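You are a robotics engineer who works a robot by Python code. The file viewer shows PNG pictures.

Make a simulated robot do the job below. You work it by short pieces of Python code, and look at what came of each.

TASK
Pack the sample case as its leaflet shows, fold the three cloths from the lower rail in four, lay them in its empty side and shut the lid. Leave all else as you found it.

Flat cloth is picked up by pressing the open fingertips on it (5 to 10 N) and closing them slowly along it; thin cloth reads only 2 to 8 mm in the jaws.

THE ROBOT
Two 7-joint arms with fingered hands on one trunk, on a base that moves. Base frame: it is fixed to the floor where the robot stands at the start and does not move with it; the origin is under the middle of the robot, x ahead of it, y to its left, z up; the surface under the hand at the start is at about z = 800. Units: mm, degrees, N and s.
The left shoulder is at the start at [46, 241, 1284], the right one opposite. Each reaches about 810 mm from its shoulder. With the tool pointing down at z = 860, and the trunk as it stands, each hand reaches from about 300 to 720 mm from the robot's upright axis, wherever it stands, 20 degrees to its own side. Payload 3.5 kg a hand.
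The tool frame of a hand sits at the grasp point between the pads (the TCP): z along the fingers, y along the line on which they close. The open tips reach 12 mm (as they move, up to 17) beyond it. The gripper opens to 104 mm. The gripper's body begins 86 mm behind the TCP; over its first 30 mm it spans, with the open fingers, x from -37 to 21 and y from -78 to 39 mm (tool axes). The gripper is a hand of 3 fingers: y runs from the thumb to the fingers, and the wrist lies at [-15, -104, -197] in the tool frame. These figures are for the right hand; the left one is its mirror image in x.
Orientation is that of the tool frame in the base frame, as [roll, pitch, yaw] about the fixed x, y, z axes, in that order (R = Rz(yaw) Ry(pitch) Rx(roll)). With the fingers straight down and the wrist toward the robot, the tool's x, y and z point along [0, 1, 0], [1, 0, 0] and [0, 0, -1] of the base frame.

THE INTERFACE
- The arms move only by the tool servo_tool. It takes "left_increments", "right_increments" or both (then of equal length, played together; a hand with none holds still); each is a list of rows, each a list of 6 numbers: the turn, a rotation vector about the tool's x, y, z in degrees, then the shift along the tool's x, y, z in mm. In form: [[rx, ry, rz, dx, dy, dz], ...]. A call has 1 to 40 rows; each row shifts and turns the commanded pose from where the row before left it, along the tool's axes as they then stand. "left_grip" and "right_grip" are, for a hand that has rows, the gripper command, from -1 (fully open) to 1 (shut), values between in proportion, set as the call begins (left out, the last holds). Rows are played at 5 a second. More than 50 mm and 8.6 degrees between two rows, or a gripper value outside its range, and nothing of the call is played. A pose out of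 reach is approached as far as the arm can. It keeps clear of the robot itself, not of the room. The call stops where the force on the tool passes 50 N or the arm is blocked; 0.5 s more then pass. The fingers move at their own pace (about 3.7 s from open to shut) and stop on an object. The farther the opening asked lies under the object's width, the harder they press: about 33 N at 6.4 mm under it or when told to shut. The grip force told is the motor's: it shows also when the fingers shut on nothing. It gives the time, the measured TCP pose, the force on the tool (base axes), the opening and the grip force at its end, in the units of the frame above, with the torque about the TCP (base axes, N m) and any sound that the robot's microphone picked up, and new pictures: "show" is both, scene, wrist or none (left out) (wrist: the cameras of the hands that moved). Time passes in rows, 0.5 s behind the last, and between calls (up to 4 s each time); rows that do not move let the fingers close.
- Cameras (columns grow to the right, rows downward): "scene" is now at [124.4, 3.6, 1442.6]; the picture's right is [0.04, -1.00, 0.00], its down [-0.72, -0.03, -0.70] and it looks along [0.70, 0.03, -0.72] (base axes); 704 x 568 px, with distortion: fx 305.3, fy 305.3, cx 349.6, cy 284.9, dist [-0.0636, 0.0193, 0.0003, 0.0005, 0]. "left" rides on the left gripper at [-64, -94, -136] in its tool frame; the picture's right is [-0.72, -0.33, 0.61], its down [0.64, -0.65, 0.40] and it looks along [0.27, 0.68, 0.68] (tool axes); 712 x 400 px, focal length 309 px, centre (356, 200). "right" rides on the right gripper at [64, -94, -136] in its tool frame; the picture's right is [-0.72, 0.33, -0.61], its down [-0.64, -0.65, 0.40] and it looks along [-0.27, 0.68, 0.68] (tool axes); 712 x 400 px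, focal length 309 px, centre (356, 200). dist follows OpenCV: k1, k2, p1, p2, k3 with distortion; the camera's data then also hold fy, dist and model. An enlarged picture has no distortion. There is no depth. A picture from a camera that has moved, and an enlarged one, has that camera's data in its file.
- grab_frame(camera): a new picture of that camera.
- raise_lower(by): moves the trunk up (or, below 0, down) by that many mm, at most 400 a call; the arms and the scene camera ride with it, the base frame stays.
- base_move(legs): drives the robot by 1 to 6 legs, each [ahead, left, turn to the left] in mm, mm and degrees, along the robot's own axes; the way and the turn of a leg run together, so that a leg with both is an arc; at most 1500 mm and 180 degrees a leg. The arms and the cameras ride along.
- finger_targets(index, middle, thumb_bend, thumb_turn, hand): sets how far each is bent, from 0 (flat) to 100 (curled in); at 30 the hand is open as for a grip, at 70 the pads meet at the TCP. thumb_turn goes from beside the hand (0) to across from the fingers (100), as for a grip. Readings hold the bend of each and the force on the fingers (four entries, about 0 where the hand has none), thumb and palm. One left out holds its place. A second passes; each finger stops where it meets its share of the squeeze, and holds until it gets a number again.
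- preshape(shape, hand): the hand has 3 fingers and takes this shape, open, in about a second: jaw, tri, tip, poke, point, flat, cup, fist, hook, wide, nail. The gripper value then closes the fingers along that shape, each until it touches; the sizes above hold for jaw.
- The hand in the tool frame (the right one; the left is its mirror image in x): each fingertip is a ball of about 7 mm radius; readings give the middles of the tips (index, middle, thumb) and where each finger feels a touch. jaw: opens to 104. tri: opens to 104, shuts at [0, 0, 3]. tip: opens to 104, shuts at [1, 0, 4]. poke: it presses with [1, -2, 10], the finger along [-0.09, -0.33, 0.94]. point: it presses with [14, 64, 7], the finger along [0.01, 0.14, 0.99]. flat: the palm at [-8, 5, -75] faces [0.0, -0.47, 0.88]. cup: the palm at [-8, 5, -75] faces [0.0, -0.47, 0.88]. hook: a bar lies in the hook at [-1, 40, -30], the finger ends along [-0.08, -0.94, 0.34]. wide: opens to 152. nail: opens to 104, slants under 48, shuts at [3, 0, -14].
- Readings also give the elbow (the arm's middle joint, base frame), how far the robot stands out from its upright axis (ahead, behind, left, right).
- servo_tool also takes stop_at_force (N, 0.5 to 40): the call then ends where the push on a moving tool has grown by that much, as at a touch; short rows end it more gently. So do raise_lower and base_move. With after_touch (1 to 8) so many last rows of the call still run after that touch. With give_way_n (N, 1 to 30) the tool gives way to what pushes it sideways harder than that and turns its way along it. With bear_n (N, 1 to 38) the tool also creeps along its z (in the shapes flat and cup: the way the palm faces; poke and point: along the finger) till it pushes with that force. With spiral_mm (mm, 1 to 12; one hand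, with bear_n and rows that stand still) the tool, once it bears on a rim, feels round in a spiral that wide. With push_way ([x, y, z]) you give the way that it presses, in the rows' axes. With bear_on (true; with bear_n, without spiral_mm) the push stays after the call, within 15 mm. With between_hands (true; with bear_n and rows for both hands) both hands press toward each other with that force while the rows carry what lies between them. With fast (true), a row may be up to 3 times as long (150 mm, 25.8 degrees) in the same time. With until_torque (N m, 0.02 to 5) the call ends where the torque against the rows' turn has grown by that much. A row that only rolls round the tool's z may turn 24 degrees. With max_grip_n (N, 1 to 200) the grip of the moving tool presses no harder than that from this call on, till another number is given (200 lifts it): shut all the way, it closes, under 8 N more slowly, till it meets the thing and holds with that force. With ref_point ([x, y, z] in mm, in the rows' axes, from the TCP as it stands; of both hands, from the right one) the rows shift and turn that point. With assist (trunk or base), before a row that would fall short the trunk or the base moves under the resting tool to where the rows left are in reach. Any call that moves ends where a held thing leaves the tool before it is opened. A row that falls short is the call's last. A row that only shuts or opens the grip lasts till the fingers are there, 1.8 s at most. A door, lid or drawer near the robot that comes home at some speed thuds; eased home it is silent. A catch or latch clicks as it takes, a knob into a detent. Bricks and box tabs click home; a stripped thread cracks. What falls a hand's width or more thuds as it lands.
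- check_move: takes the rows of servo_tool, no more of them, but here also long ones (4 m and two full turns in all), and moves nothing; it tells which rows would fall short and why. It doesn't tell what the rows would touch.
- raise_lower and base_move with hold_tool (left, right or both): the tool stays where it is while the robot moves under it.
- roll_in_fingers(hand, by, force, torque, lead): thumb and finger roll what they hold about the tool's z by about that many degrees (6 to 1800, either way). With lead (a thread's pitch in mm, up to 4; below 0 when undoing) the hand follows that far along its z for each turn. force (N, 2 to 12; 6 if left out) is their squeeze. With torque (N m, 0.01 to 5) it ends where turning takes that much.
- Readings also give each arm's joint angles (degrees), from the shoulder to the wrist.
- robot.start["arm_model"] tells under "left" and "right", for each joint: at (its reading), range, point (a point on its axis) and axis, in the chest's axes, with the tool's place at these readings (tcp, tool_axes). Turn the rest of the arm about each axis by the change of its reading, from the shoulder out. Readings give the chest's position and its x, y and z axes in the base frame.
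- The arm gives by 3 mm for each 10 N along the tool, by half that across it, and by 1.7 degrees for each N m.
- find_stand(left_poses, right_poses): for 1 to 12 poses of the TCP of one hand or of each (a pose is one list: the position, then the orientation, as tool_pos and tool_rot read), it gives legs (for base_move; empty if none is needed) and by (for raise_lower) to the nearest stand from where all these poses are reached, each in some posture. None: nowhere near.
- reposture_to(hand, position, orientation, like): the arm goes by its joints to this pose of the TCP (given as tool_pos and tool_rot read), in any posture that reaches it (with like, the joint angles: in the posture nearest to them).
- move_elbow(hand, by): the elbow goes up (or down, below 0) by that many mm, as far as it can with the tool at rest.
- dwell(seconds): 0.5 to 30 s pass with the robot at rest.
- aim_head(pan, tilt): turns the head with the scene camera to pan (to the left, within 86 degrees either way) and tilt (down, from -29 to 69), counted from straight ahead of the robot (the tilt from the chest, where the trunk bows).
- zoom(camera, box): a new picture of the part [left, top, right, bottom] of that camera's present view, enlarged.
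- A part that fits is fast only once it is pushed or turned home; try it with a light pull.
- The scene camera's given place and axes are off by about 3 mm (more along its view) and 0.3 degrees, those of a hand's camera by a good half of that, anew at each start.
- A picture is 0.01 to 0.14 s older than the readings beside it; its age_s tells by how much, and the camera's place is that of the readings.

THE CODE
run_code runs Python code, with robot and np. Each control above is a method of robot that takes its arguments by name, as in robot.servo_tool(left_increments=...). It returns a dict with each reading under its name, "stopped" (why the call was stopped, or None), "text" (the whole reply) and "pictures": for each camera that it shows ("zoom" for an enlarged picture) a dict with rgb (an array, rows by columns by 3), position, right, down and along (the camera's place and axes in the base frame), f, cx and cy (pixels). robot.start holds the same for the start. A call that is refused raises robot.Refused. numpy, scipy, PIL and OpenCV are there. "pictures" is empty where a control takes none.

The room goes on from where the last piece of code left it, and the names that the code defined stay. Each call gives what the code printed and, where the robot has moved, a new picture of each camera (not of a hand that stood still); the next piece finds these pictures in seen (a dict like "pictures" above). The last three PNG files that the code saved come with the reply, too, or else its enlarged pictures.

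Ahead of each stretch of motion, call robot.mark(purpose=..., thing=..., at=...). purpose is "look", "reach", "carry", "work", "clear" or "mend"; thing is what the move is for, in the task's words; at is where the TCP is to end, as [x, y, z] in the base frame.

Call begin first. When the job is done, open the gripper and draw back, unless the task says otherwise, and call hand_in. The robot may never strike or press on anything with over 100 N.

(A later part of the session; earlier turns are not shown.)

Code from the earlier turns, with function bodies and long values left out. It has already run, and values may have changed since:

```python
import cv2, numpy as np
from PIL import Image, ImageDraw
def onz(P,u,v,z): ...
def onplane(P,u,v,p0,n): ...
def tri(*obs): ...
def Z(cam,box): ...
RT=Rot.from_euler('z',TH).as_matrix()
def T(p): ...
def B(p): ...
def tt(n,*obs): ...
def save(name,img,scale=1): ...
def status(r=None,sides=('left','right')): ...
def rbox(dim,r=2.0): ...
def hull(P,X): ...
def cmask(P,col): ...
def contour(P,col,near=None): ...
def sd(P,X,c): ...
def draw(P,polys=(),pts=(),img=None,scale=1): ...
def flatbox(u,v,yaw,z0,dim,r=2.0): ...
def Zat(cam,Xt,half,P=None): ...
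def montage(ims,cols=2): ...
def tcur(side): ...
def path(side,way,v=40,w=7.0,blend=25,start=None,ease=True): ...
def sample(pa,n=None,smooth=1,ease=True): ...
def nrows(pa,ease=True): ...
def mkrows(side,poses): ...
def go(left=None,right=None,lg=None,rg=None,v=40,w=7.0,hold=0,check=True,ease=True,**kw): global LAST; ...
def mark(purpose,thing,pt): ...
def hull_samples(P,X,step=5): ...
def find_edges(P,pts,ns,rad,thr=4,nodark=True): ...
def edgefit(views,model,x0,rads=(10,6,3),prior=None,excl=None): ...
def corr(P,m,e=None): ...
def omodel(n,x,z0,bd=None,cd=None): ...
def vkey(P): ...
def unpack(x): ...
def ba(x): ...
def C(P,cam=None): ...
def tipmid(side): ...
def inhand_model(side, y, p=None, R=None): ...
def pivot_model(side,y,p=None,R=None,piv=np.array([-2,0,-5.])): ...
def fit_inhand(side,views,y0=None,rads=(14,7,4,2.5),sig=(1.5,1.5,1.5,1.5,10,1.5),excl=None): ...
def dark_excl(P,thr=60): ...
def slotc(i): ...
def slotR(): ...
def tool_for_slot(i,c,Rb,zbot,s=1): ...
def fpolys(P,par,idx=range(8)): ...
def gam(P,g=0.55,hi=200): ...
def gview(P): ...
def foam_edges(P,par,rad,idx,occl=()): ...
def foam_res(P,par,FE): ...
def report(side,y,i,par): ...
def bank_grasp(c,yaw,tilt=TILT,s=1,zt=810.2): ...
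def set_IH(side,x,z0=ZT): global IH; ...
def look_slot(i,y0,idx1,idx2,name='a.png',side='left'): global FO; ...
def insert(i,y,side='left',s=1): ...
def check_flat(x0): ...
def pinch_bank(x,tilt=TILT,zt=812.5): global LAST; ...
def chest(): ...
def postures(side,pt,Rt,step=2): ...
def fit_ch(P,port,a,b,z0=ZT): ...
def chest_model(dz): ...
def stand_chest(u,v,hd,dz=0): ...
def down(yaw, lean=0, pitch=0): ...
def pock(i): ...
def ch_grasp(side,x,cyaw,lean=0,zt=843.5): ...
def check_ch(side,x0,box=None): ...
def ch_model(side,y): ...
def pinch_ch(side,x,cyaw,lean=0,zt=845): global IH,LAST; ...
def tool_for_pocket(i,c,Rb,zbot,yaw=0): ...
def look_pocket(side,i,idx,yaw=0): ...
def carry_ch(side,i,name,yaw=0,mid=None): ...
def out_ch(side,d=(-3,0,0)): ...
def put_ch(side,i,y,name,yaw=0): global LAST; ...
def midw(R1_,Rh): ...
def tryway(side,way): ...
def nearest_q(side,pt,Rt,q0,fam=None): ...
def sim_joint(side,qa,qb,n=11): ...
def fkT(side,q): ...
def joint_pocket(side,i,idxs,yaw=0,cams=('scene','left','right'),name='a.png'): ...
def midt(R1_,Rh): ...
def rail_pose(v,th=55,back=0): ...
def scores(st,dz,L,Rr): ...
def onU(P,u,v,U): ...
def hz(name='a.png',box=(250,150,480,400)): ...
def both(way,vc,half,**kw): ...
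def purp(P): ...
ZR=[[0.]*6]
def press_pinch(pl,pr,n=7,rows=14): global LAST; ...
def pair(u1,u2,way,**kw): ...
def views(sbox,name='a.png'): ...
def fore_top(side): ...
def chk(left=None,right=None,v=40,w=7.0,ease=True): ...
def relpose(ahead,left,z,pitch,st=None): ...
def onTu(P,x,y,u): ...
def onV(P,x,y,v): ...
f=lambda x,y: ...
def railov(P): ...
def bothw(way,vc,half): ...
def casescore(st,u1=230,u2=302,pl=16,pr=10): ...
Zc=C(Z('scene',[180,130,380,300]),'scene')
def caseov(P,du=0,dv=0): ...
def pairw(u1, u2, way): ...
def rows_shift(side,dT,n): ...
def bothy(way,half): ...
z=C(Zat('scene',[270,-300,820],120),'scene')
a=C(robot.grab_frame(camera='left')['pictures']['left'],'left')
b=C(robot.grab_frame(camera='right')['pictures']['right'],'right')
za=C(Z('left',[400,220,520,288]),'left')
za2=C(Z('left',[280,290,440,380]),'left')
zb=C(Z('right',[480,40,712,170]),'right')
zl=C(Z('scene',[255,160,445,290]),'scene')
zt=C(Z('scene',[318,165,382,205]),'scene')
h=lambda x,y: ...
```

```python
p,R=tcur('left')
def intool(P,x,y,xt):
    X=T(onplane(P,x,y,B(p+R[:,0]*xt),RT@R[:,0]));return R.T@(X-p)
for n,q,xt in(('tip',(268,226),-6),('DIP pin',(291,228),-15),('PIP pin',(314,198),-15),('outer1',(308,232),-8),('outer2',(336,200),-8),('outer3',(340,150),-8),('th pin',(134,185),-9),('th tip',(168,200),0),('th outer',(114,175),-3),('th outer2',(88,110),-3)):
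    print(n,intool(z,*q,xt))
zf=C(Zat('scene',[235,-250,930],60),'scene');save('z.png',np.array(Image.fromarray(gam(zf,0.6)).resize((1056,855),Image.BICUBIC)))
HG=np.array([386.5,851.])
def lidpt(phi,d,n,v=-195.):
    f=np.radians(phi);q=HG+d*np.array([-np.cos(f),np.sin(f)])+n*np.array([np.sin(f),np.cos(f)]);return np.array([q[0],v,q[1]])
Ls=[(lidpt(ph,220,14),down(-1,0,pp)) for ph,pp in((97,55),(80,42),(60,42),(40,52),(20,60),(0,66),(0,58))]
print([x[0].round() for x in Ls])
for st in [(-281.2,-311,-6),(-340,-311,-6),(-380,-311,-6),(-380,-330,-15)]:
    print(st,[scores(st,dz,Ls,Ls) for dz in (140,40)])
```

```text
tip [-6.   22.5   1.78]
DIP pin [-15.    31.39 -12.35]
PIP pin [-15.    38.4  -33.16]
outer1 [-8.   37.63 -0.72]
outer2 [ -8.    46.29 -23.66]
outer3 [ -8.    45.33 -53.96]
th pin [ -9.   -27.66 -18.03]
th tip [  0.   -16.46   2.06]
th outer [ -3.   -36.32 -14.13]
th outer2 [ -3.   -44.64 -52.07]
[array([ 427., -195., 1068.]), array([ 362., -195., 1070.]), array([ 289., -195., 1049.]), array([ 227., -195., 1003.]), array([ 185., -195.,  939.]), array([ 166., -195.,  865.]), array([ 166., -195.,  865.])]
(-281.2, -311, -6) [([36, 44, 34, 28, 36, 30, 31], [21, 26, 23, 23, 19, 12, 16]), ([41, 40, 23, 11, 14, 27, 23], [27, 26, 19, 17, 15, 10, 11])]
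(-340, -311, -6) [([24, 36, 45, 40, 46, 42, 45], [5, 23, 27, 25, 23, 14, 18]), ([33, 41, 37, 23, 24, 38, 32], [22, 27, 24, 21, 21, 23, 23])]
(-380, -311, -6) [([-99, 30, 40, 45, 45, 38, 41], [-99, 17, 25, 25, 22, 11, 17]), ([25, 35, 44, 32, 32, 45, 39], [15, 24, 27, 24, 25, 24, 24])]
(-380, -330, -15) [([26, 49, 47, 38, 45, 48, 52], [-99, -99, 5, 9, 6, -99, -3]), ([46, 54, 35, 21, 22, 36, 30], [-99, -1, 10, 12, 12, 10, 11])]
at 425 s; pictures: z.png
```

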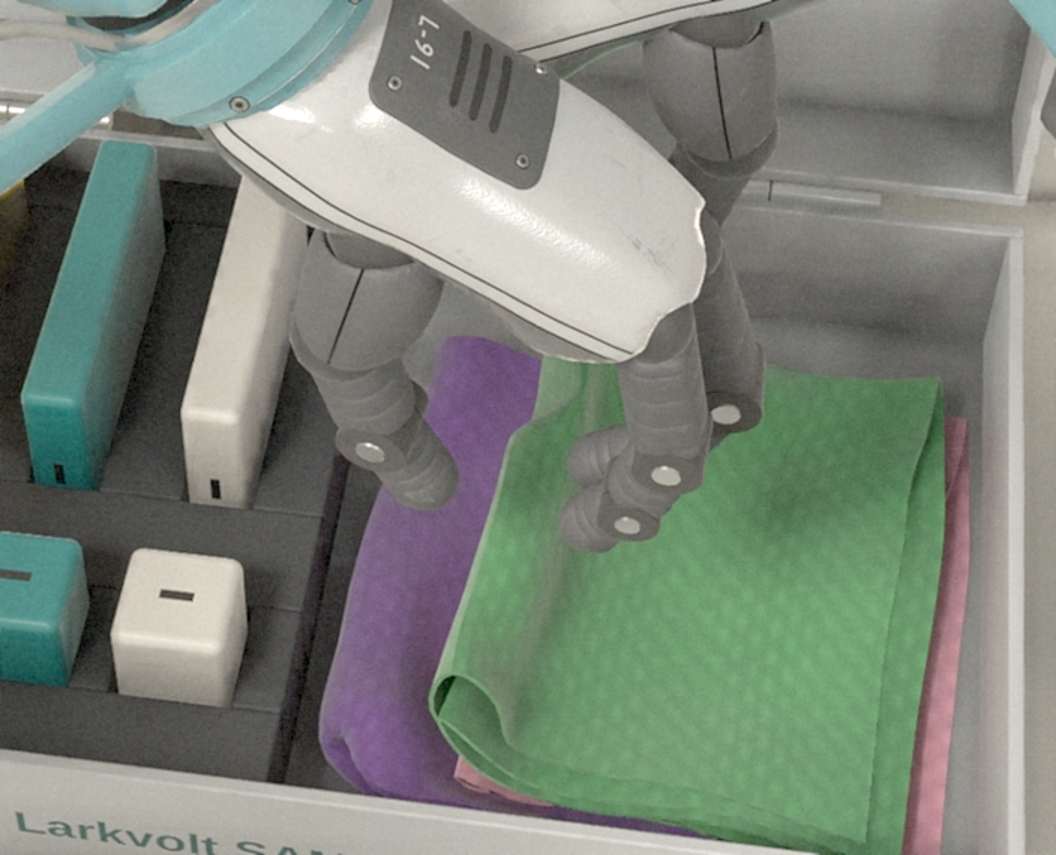

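```python
VT=-197.
def lid_tcp(phi,dF,nF,D,p,v=VT):
    R=down(1.2*0,0,p);F=lidpt(phi,dF,nF,v);return F-R[:,1]*D/2-R[:,2]*4.0,R
pre=lid_tcp(96.8,240,-35,58,48)
print(pre[0],lid_tcp(96.8,222,25.5,58,48)[0])
mark('reach','lid',lid_tcp(96.8,222,25.5,58,48)[0])
r=go(left=[([212,-215,945],down(-58,0,8)),([250,-197,1025],down(-14,0,36)),pre],right=[([292,-340,932],down(68,0,4)),([170,-500,950],down(30,0,10))],lg=0.15,w=8)
if r:
    status();print(fore_top('left'))
    a=C(robot.grab_frame(camera='left')['pictures']['left'],'left')
    za=C(Zat('left',[425,-195,1065],45),'left');zs=C(Zat('scene',[425,-195,1065],60),'scene');SB=C(Zat('scene',[275,-200,820],170),'scene')
    save('a.png',montage([gam(za,0.6),gam(zs,0.7)]));save('z.png',gam(SB,0.6))
```

```text
[ 357.79 -197.   1074.58] [ 415.73 -197.   1049.54]
t 428.2 stopped None base [-281.22 -310.93] -6.0 
left T [ 357.63 -197.64 1075.1 ] F [-0.98 -1.72 -2.3 ] gap 44.5 grip 0.1 ff [0.1, 0.0, 0.1, 0.1, 0.0, 0.1] 
    q [62.0, 17.1, -68.5, 93.6, -19.2, -59.9, 74.2] el [ -25.11   38.75 1093.  ] tips [[-6.4, 28.5, 4.3], [11.4, 28.5, 4.3], [0.2, -31.0, 1.6]]
right T [ 168.63 -499.3   951.1 ] F [ 0.19  0.05 -0.9 ] gap 23.8 grip 0.0 ff [0.0, 0.0, 0.0, 0.0, 0.0, 0.0] 
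    q [43.6, 78.7, -63.2, 134.8, 29.5, -44.8, 53.9] el [ -80.49 -816.17 1190.  ] tips [[5.7, 19.1, 3.3], [-11.0, 19.2, 3.8], [-0.7, -20.1, 3.3]]
(array([ -25.39,   38.79, 1093.27]), array([ 141.43, -182.79, 1130.74]))
at 428 s; pictures: scene, right, left, a.png, z.png
```

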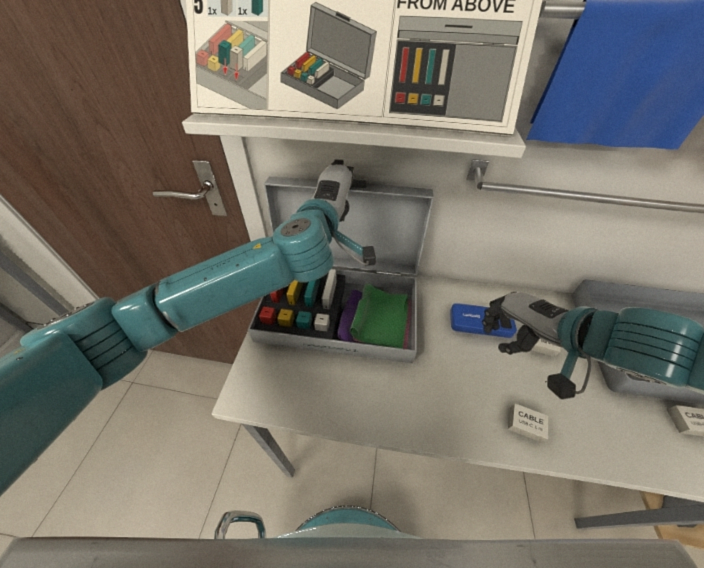

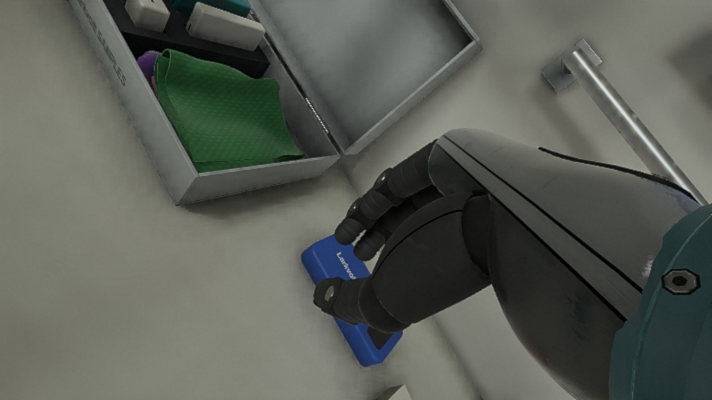

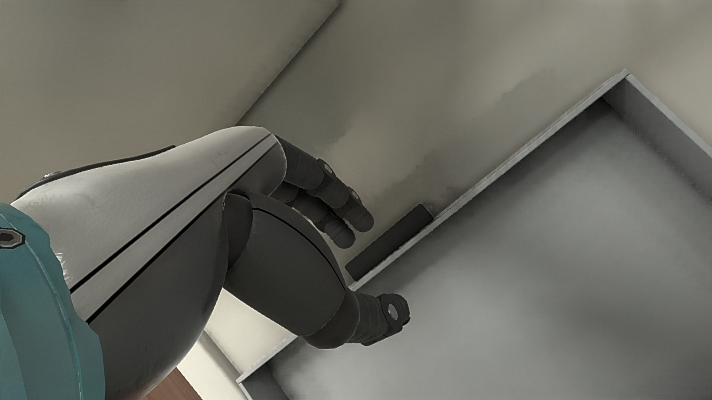

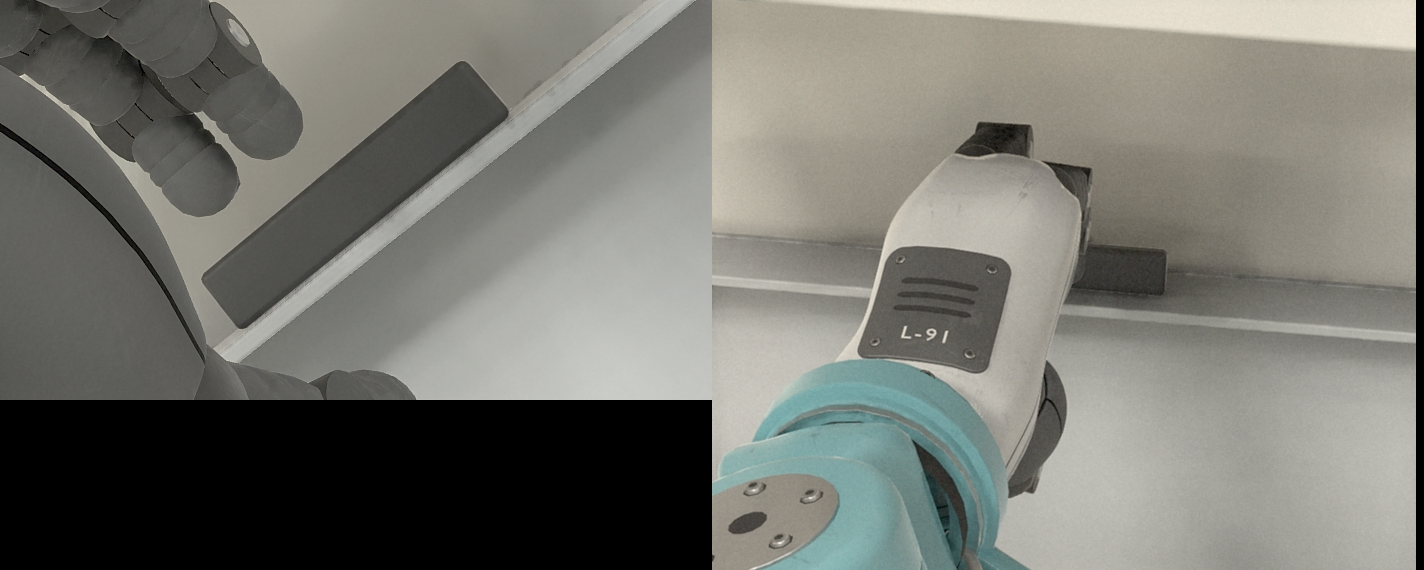

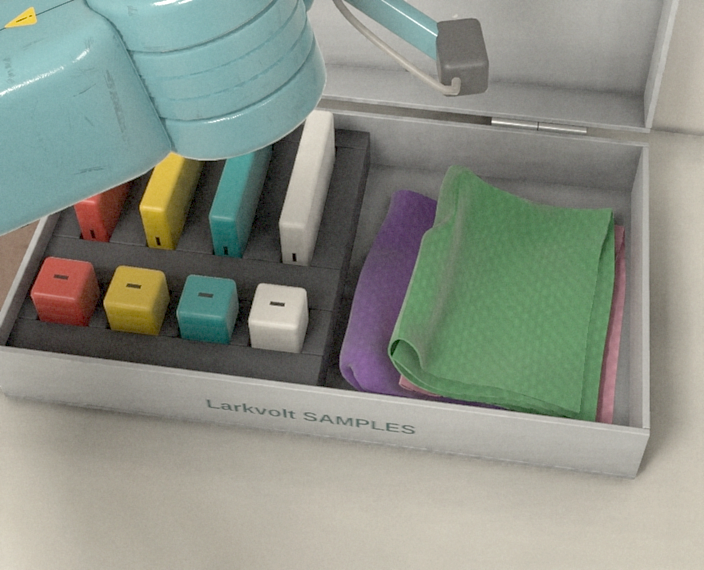

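```python
tt('tab top L',(za,204,277),(zt,117,218));tt('tab top R',(za,463,63),(zt,529,249));tt('tab base L',(za,241,329),(zt,117,291));tt('tab base R',(za,509,115),(zt,526,323))
b=C(robot.grab_frame(camera='right')['pictures']['right'],'right');S=C(robot.grab_frame(camera='scene')['pictures']['scene'],'scene')
tt('rim R',(a,626,70),(b,481,46),(S,432.5,193));tt('rim L',(a,238,381),(S,265.5,183.5))
tt('hinge R outer end',(SB,586,131),(b,326,130));tt('hinge R inner end',(SB,492,121),(b,308,101))
tt('green far corner',(SB,458,168),(b,277,82))
zb=C(Z('right',[130,20,400,220]),'right');save('z.png',gam(zb,0.5))
print('wall foot',T(onz(SB,700,135,800.8)))
def inlid(X):
    f=np.radians(96.8);q=np.array([X[0],X[2]])-HG;return q@np.array([-np.cos(f),np.sin(f)]),q@np.array([np.sin(f),np.cos(f)])
for X in (T(tri((za,204,277),(zt,117,218))[0]),T(tri((za,463,63),(zt,529,249))[0]),T(tri((za,241,329),(zt,117,291))[0]),T(tri((za,509,115),(zt,526,323))[0])): print(inlid(X))
print('tab thickness',onz(zt,320,224,1076.5)-onz(zt,320,233,1076.5))
```

```text
tab top L [ 424.68 -154.76 1075.56] [0.9, 0.9]
tab top R [ 428.48 -233.6  1074.96] [1.4, 1.4]
tab base L [ 422.6  -154.41 1061.13] [1.0, 1.0]
tab base R [ 427.01 -233.84 1060.17] [1.4, 1.4]
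rim R [ 425.77 -376.68 1060.16] [3.8, 1.8, 4.4]
rim L [ 404.22  -19.23 1061.66] [2.3, 2.3]
hinge R outer end [ 377.52 -335.27  860.05] [2.0, 2.0]
hinge R inner end [ 387.75 -276.82  851.5 ] [0.3, 0.3]
green far corner [ 333.43 -260.41  861.7 ] [0.6, 0.6]
wall foot [ 447.36 -419.73  800.8 ]
(np.float64(227.4969039049842), np.float64(11.319805472801063))
(np.float64(227.35624395952576), np.float64(15.1662711389993))
(np.float64(212.9310716390836), np.float64(10.966099428503123))
(np.float64(212.49294268998088), np.float64(15.46168350957475))
tab thickness [ 3.32 -0.33  0.  ]
at 428 s; pictures: z.png
```

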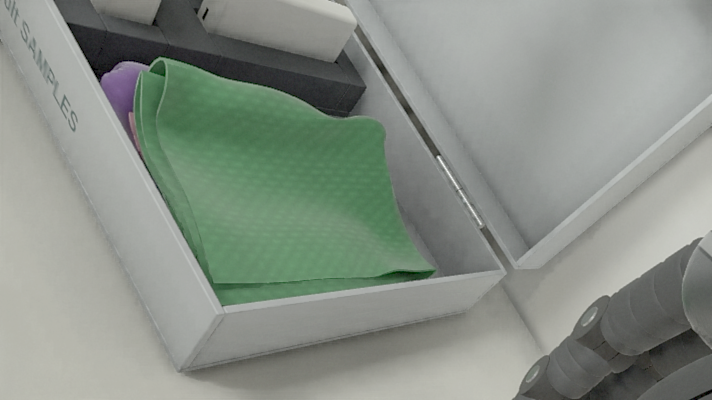

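```python
VT=-196.5
def LW(way): return [lid_tcp(ph,dF,nF,D,p_)+(sp,) for ph,dF,nF,D,p_,sp in way]
r=go(left=LW([(96.8,240,14,57,48,18),(96.8,237,24.5,57,48,8),(96.8,222,25,57,48,5)]),stop_at_force=4)
status(sides=('left',))
za=C(Zat('left',[425,-195,1062],40),'left');zs=C(Zat('scene',[425,-195,1065],60),'scene');zb=C(Zat('right',[425,-195,1062],60),'right')
save('a.png',montage([gam(za,0.6),gam(zs,0.7),gam(zb,0.6)]))
```

```text
t 431.8 stopped None base [-281.22 -310.93] -6.0 
left T [ 415.49 -196.94 1049.5 ] F [-0.67 -1.74 -1.6 ] gap 44.5 grip 0.1 ff [0.0, 0.0, 0.1, 0.0, 0.0, 0.1] 
    q [63.8, 10.0, -68.2, 73.0, -23.7, -47.5, 79.9] el [ -10.26    3.41 1100.  ] tips [[-6.4, 28.5, 4.3], [11.4, 28.5, 4.3], [0.2, -31.0, 1.6]]
at 432 s; pictures: scene, left, a.png
```

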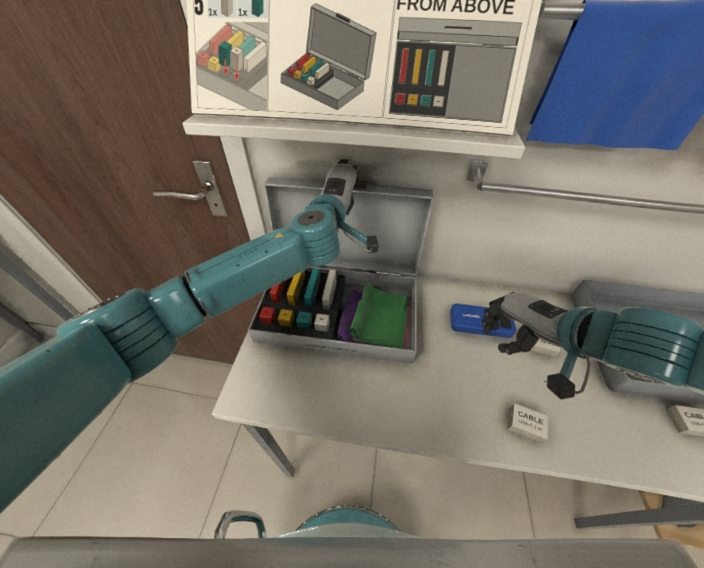

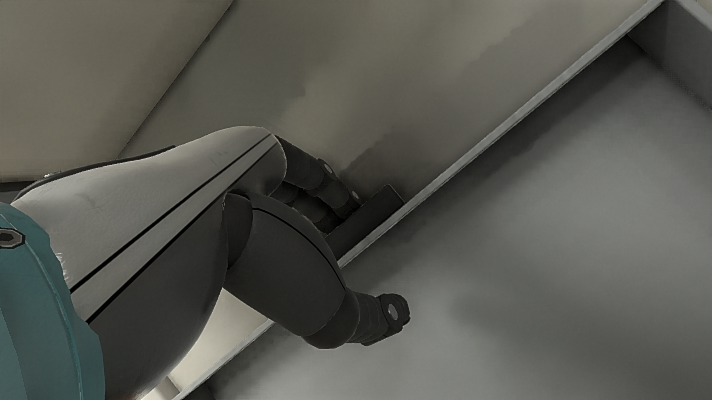

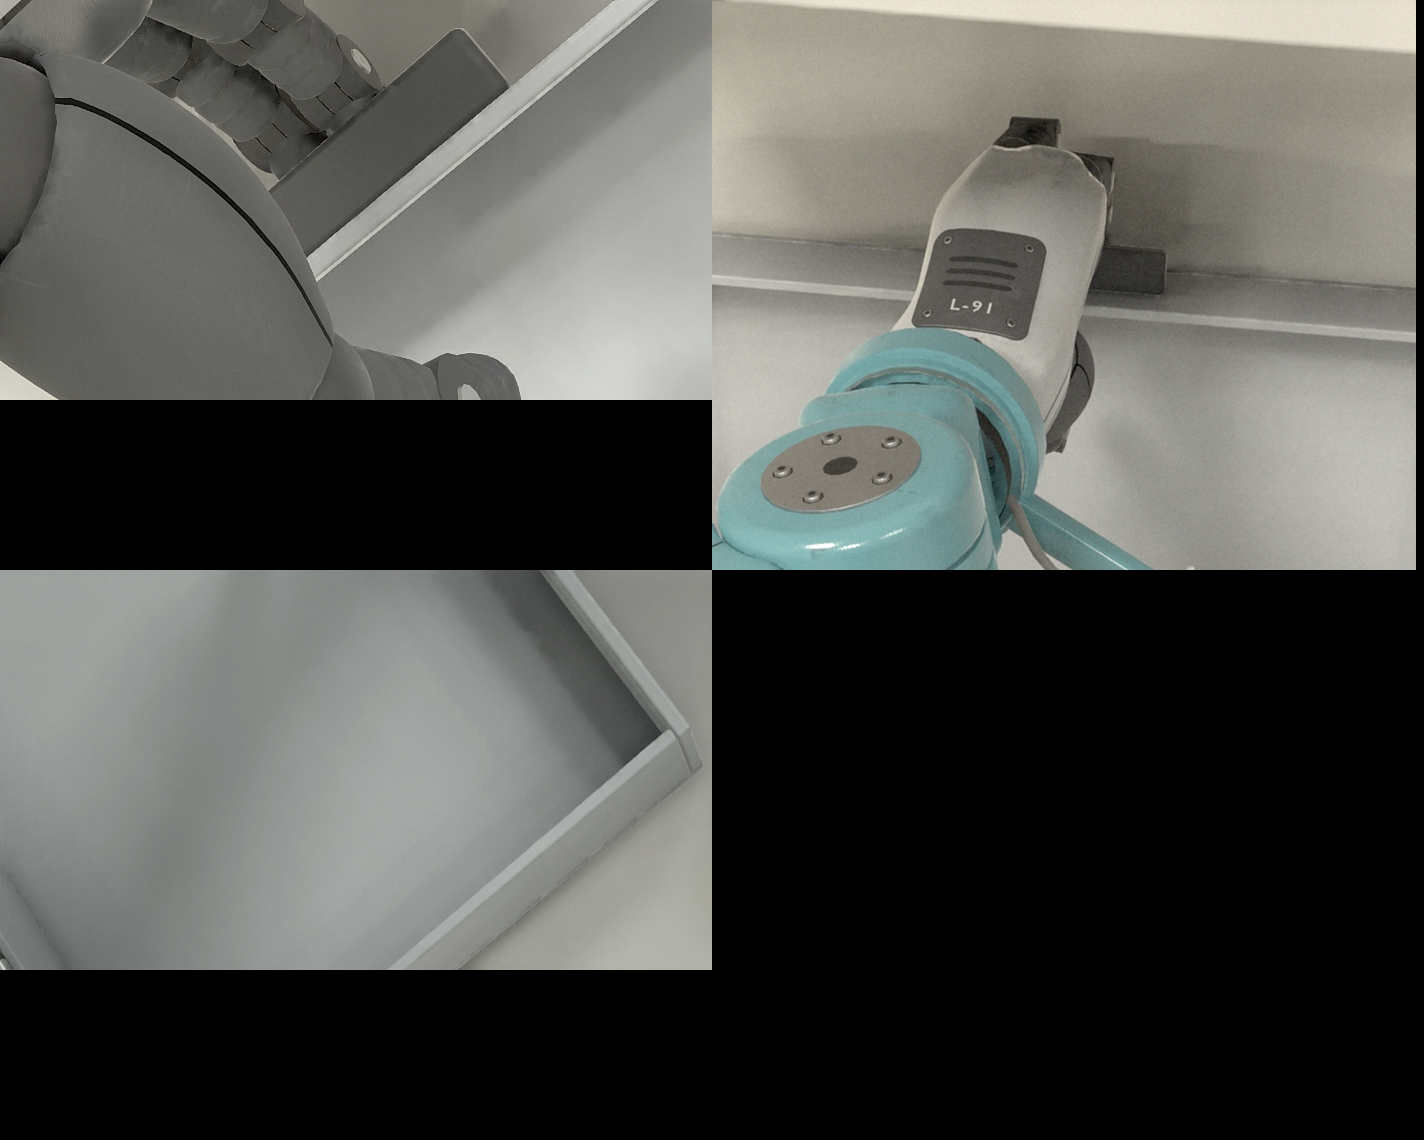

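```python
def lid_rows(seq): return mkrows('left',[lid_tcp(*s) for s in seq])
seq=[(96.3,222,24.8,52,47.7),(95.4,222.3,24.5,46.5,47.3),(94,222.5,24.3,41,46.7),(92,222.5,24.3,41,45.7),(89.5,222.5,24.3,41,44.5),(87,222.5,24.3,41,43.3),(84.5,222.5,24.3,41,42),(82,222.5,24.3,41,41),(80,222.5,24.3,41,40)]
rows=lid_rows(seq);print(np.round(rows,1));print(robot.check_move(left_increments=rows)['text'].split('\n')[0])
mark('work','lid',lid_tcp(0,221,24,18,64)[0])
LAST=robot.servo_tool(left_increments=rows,left_grip=0.48,max_grip_n=4,stop_at_force=15)
status(sides=('left',))
def lidviews():
    p,R=tcur('left')
    za=C(Zat('left',p,40),'left');zb=C(Zat('right',p+[0,-60,-20],130),'right');zs=C(Zat('scene',p,110),'scene')
    save('a.png',montage([gam(za,0.6),gam(zb,0.6),gam(zs,0.7)]));return za,zb,zs
za,zb,zs=lidviews()
```

```text
[[ 0.4 -0.   0.1 -0.1  1.9 -2.3]
 [ 0.4  0.   0.   0.   1.1 -3.6]
 [ 0.6 -0.   0.  -0.  -0.  -5.1]
 [ 1.   0.  -0.   0.  -4.3 -6.8]
 [ 1.2  0.   0.  -0.  -5.8 -8.2]
 [ 1.2  0.  -0.   0.  -6.3 -7.8]
 [ 1.3  0.   0.  -0.  -6.8 -7.4]
 [ 1.   0.  -0.   0.  -7.2 -6.8]
 [ 1.  -0.   0.  -0.  -6.1 -5.2]]
every row is in reach
t 435.1 stopped None base [-281.22 -310.93] -6.0 
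left T [ 353.53 -196.68 1064.1 ] F [ 0.48 -1.01 -2.1 ] gap 28.3 grip 0.0 ff [0.2, 0.0, 0.1, 0.0, 0.0, 0.0] 
    q [64.2, 17.0, -68.1, 93.5, -8.2, -63.0, 69.1] el [ -19.06   39.36 1104.  ] tips [[-6.3, 18.7, 3.9], [11.0, 21.1, 4.2], [-0.1, -22.4, 1.8]]
at 435 s; pictures: scene, left, a.png
```

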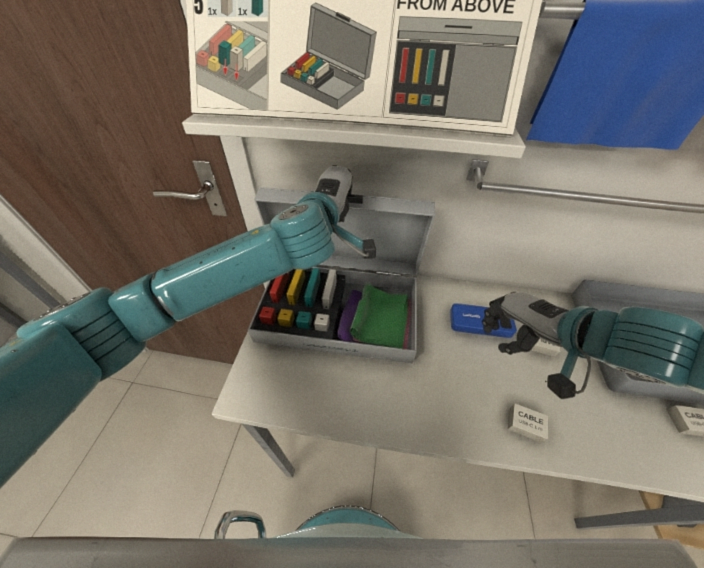

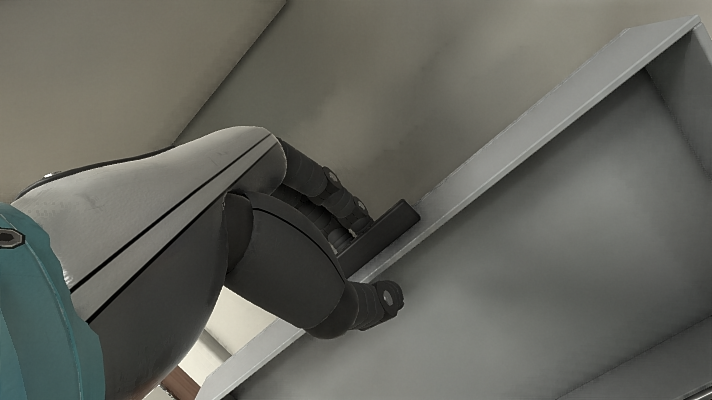

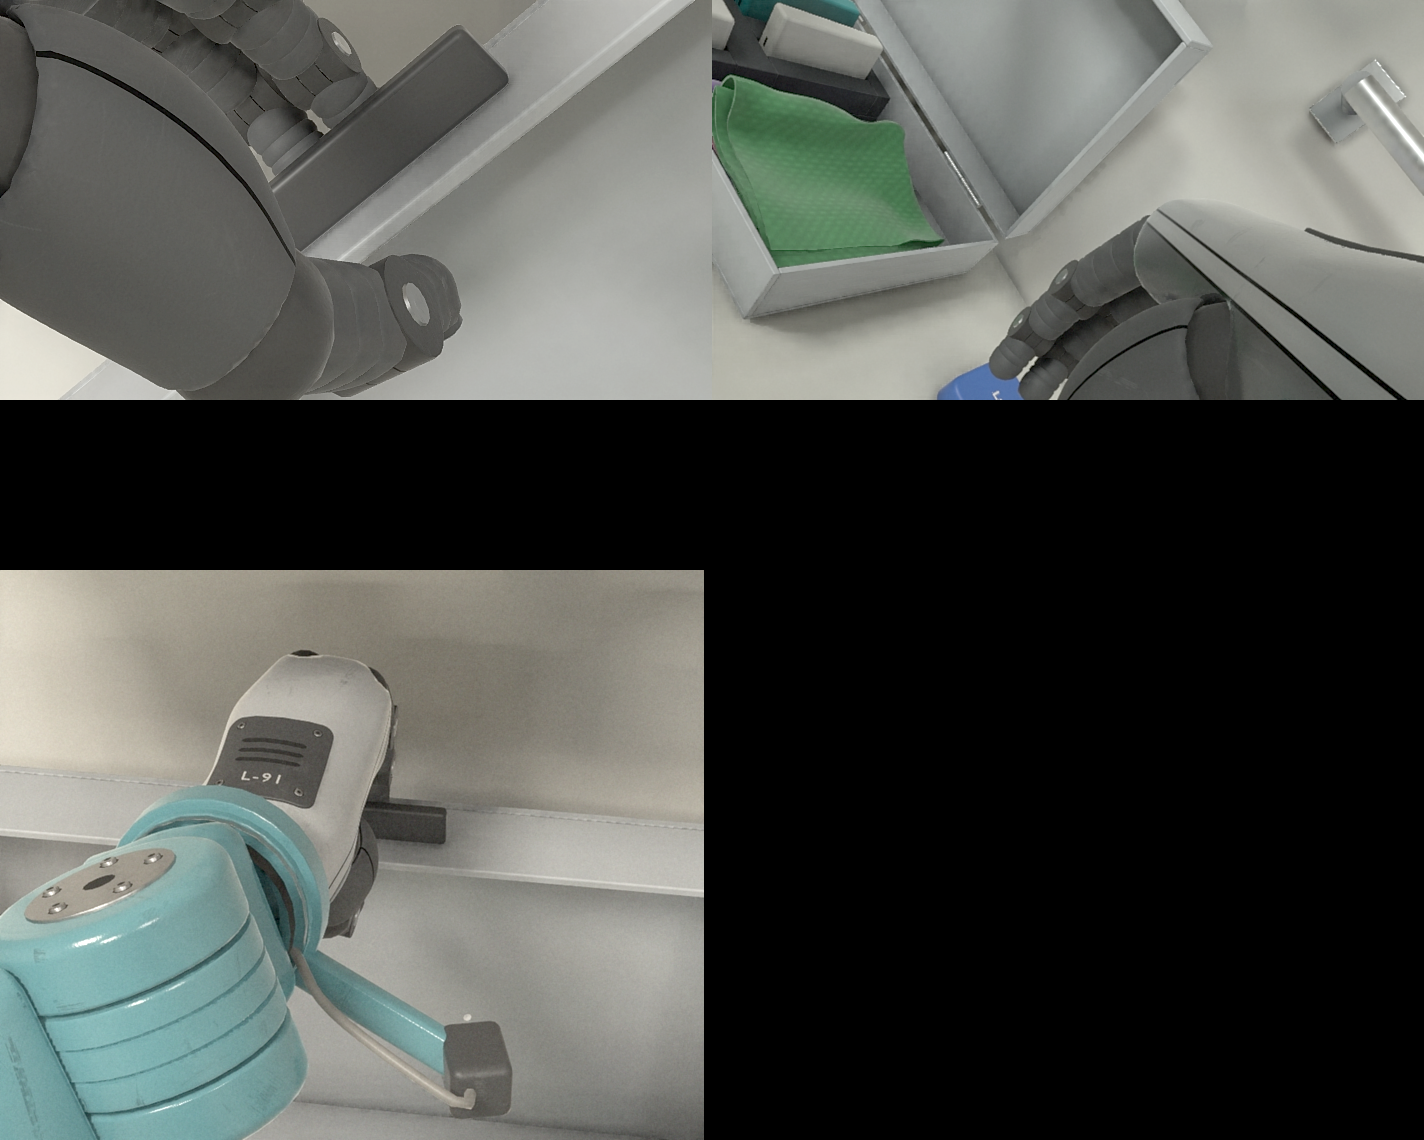

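```python
seq=[(78,222.5,24.3,37,39.2),(75.5,222.7,24.3,33,38.3),(73,223,24.3,33,37.5),(70.5,223,24.3,33,36.8),(68,223,24.3,33,36)]
LAST=robot.servo_tool(left_increments=lid_rows(seq),left_grip=0.65,max_grip_n=4)
status(sides=('left',))
za,zb,zs=lidviews()
```

```text
t 436.6 stopped None base [-281.22 -310.93] -6.0 
left T [ 309.48 -197.12 1060.4 ] F [ 0.25 -1.28 -2.1 ] gap 16.4 grip 0.1 ff [0.0, 0.0, 0.1, 0.0, 0.1, 0.1] 
    q [62.2, 19.9, -67.3, 104.1, -4.2, -71.8, 66.2] el [ -30.04   52.95 1097.  ] tips [[-5.5, 15.9, 3.5], [10.3, 15.7, 3.9], [0.0, -17.0, 2.4]]
at 437 s; pictures: scene, left, a.png
```

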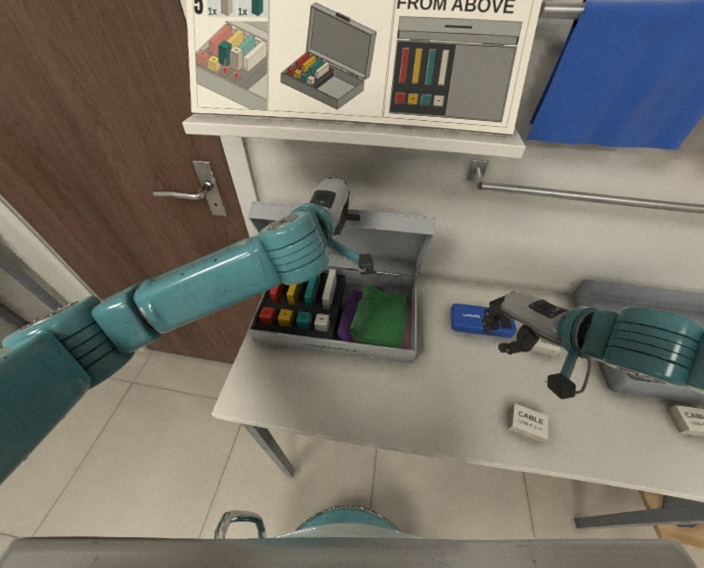

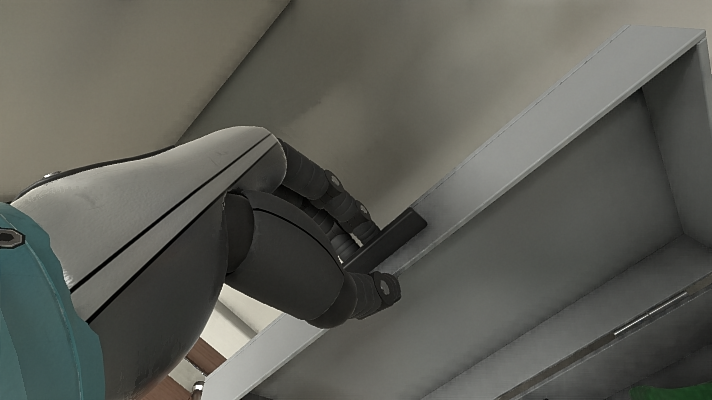

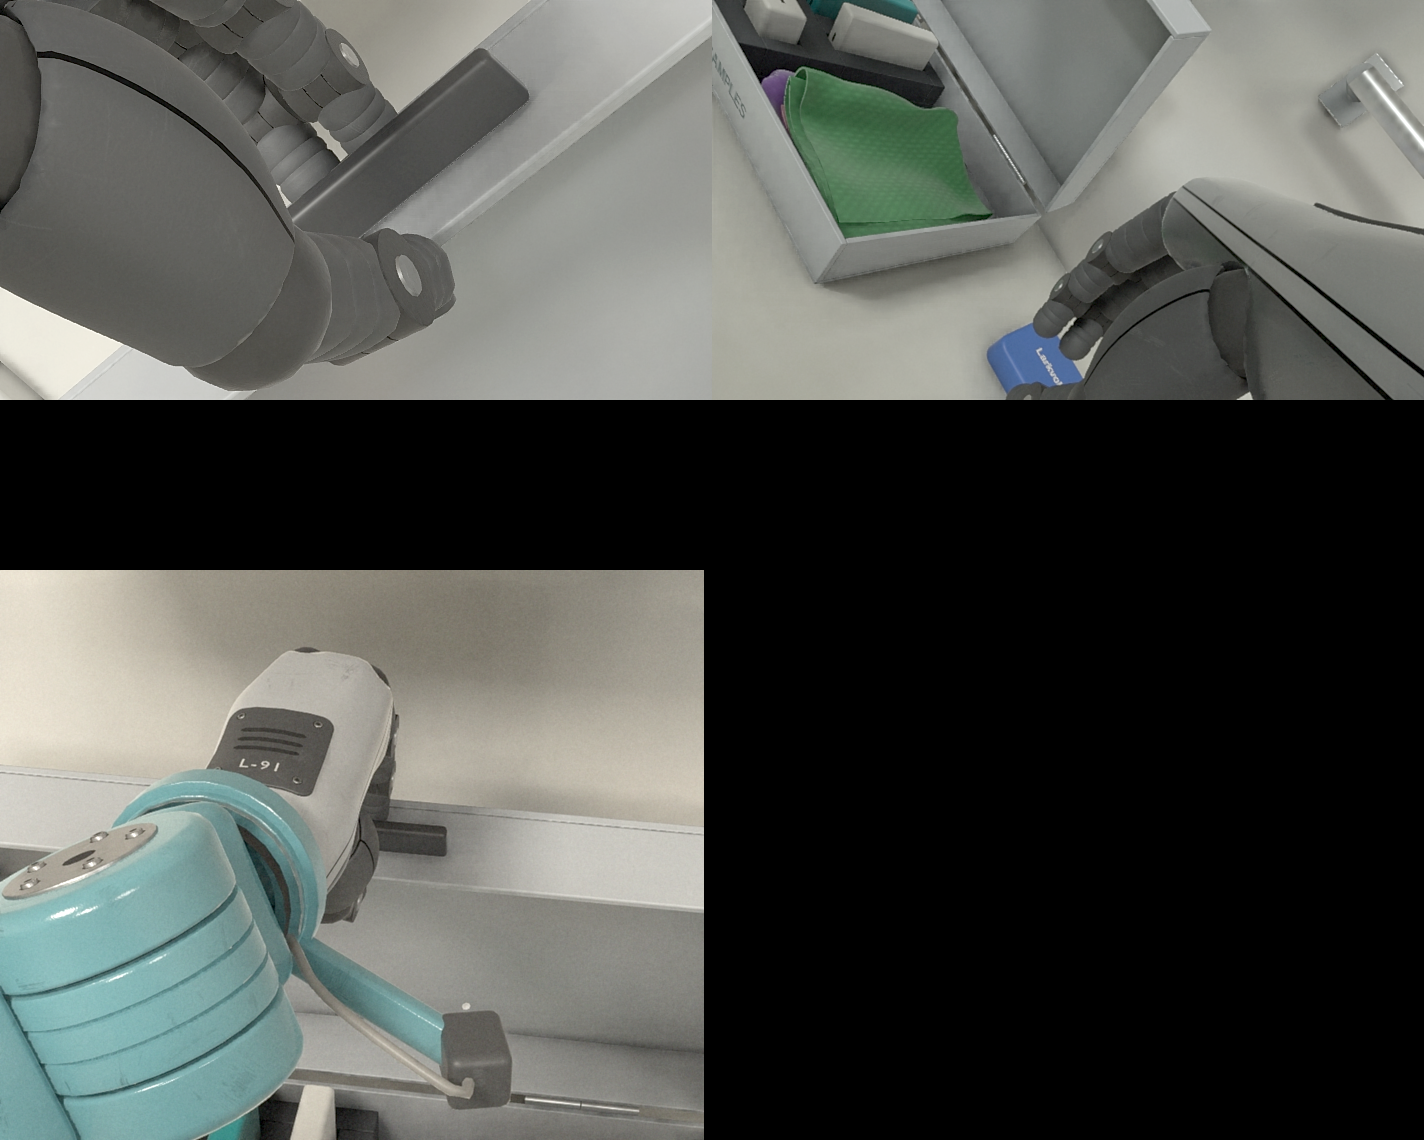

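```python
def polar(X): q=np.array([X[0],X[2]])-HG;return np.hypot(*q),np.degrees(np.arctan2(q[1],-q[0]))
Xb=T(tt('tab base R',(za,528,99),(zs,446,285)));Xt=T(tt('tab top R',(za,490,53),(zs,447,262)))
r_,a_=polar(Xb);phi=a_-np.degrees(np.arctan2(15.4,212.5));print(r_,phi,polar(Xt))
def inlid(X,ph):
    f=np.radians(ph);q=np.array([X[0],X[2]])-HG;return np.round([q@np.array([-np.cos(f),np.sin(f)]),q@np.array([np.sin(f),np.cos(f)])],1)
p,R=tcur('left')
for t_ in LAST['left_fingertips']: print(inlid(p+R@np.array(t_),phi))
print(LAST['text'][:1200])
```

```text
tab base R [ 321.96 -235.34 1051.73] [1.5, 1.5]
tab top R [ 319.17 -236.16 1065.06] [1.0, 1.0]
210.84756161736567 68.03141591745378 (np.float64(224.40098088639175), np.float64(72.53878410463949))
[223.4  23.2]
[223.   23.1]
[216.6  -9. ]
clock: 436.6
left_tool_pos: [816.5, -173.8, 1060.4]
left_tool_rot: [144.2, -0.2, 74.7]
left_contact_force: [-0.1, -1.3, -2.1]
left_torque: [0.03, -0.29, 0.26]
left_finger_gap: 16.4
left_grasp_force: 0.1
left_shape: jaw
left_bend: [63.0, 63.0, 63.0, 100.0]
left_finger forces: [0.0, 0.0, 0.1, 0.0, 0.1, 0.1]
left_fingertips: [[-5.5, 15.9, 3.5], [10.3, 15.7, 3.9], [0.0, -17.0, 2.4]]
left_joint angles: [62.2, 19.9, -67.3, 104.1, -4.2, -71.8, 66.2]
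left_elbow: [555.0, 157.0, 1097.0]
right_tool_pos: [601.0, -428.3, 951.2]
right_tool_rot: [170.3, -0.1, 104.5]
right_contact_force: [-0.1, -0.7, -0.7]
right_torque: [0.12, -0.08, 0.03]
right_finger_gap: 23.8
right_grasp_force: 0.0
right_shape: jaw
right_bend: [61.0, 61.0, 61.0, 100.0]
right_finger forces: [0.0, 0.1, 0.0, 0.0, 0.0, 0.1]
right_fingertips: [[5.7, 19.1, 3.3], [-11.0, 19.2, 3.8], [-0.7, -20.1, 3.3]]
right_joint angles: [43.7, 78.7, -63.2, 134.7, 29.7, -44.8, 53.6]
right_elbow: [277.0, -668.0, 1190.0]
left joints allow a turn about the tool's z of: [70.0, -100.0]
trunk travel left (down, up): [-345.0, 409.0]
robot x, y, heading: [216.7, -127.7, -6.0]
stands out: [630.0, 240.0, 380.0, 600.0]
chest position: [252.2, -130.8, 1250.1]
ch
at 437 s; pictures: none, as the robot has not moved
```

```python
def pit(ph): return float(np.interp(ph,[0,10,20,30,40,50,60,68],[66,61,56,51,46,41,36,36]))
seq=[(66,223,24.3,29,36),(63.5,222.5,24.3,25,36),(60.5,222,24.3,22.5,36)]+[(ph,float(np.interp(ph,[0,60],[220,221.7])),24.6,22.5,pit(ph)) for ph in (57,53,48.5,44,39.5,35,30.5,26,21.5,17.5,14,11,8.5,7)]
rows=lid_rows(seq);t_=robot.check_move(left_increments=rows+[] )['text'].split('\n')[0];print(t_)
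print(robot.check_move(left_increments=lid_rows(seq+[(0,220,24.6,22.5,66),(-2,220,24.6,22.5,66)]))['text'].split('\n')[0])
if t_.startswith('every'):
    LAST=robot.servo_tool(left_increments=rows,left_grip=0.84,max_grip_n=4)
    status(sides=('left',))
    za,zb,zs=lidviews()
```

```text
every row is in reach
every row is in reach
t 440.5 stopped None base [-281.22 -310.93] -6.0 
left T [ 162.73 -197.67  894.  ] F [-1.5  -2.48 -2.5 ] gap 10.3 grip 3.5 ff [1.4, 1.5, 0.0, 0.0, 2.8, 0.1] 
    q [32.7, 25.8, -90.0, 97.2, -76.1, -75.9, 109.9] el [-153.45   60.66  995.  ] tips [[-5.9, 9.1, 3.2], [11.4, 9.8, 2.3], [-1.2, -9.2, 2.1]]
at 440 s; pictures: scene, left, a.png
```

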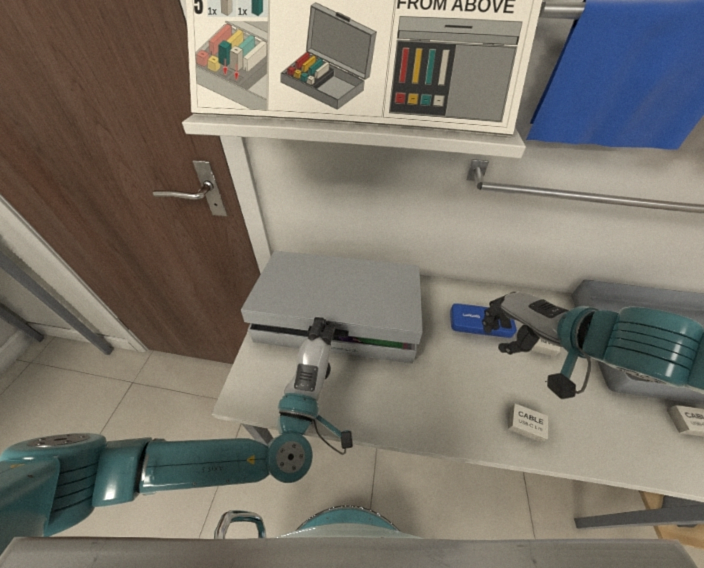

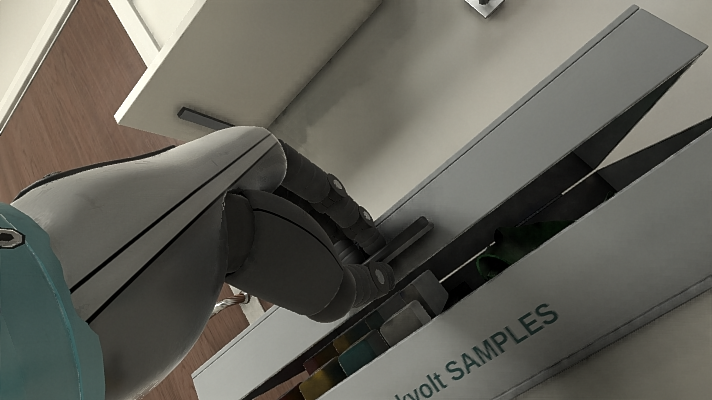

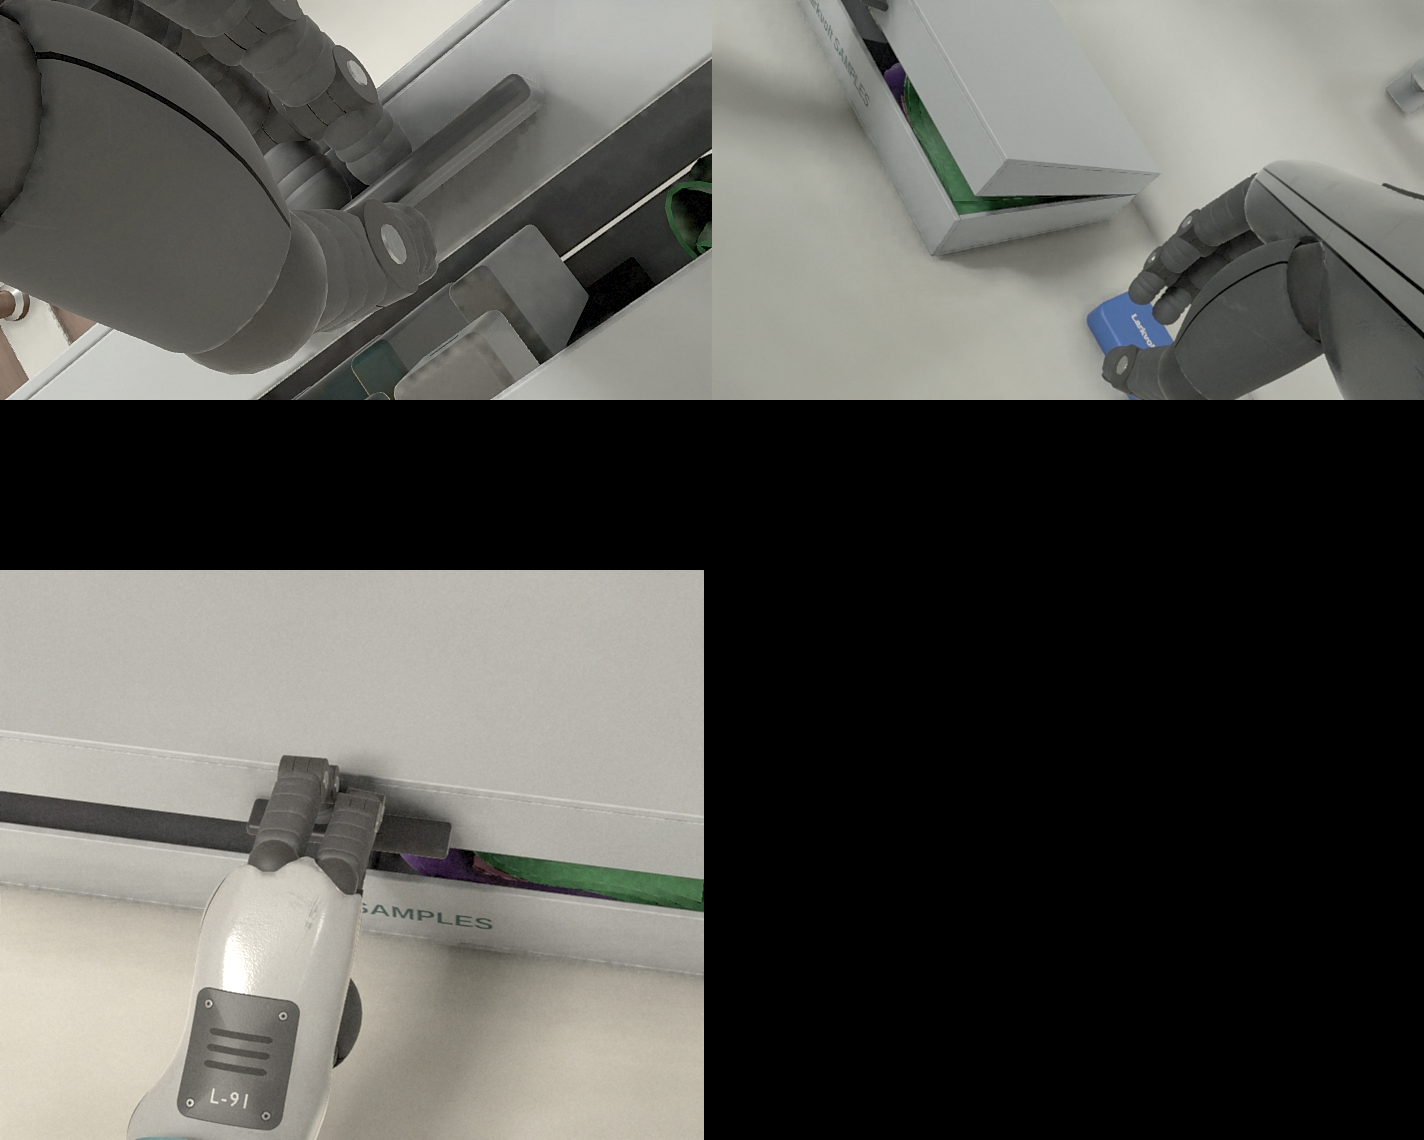

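```python
seq=[(ph,220,24.6,22.5,float(np.interp(ph,[0,7],[65,62.5]))) for ph in (5.7,4.4,3.2,2.2,1.4,0.7,0.1,-0.5,-1.1,-1.7,-2.3)]
LAST=robot.servo_tool(left_increments=lid_rows(seq),stop_at_force=6)
status(sides=('left',));print([l for l in LAST['text'].split('\n') if 'sound' in l or 'touch' in l or 'click' in l])
za,zb,zs=lidviews()
```

```text
t 442.5 stopped stopped in row 8 (left hand): the force on the tool changed by as much as was asked; the commanded pose now lies on the row's line, as far along as the tool got base [-281.13 -310.9 ] -6.0 
left T [ 158.37 -196.89  873.2 ] F [-2.97 -2.78 -0.3 ] gap 9.9 grip 4.4 ff [2.8, 2.1, 0.0, 0.0, 1.0, 0.0] 
    q [31.1, 23.6, -91.1, 89.8, -81.5, -77.6, 116.0] el [-157.56   49.17  988.  ] tips [[-5.3, 10.7, 1.9], [10.8, 11.9, 4.5], [0.2, -8.3, 2.4]]
['left_touch: [[-6.0, 5.7, 5.8], [11.5, 8.5, 7.3], [0.2, -2.4, -0.1]]']
at 443 s; pictures: scene, left, a.png
```

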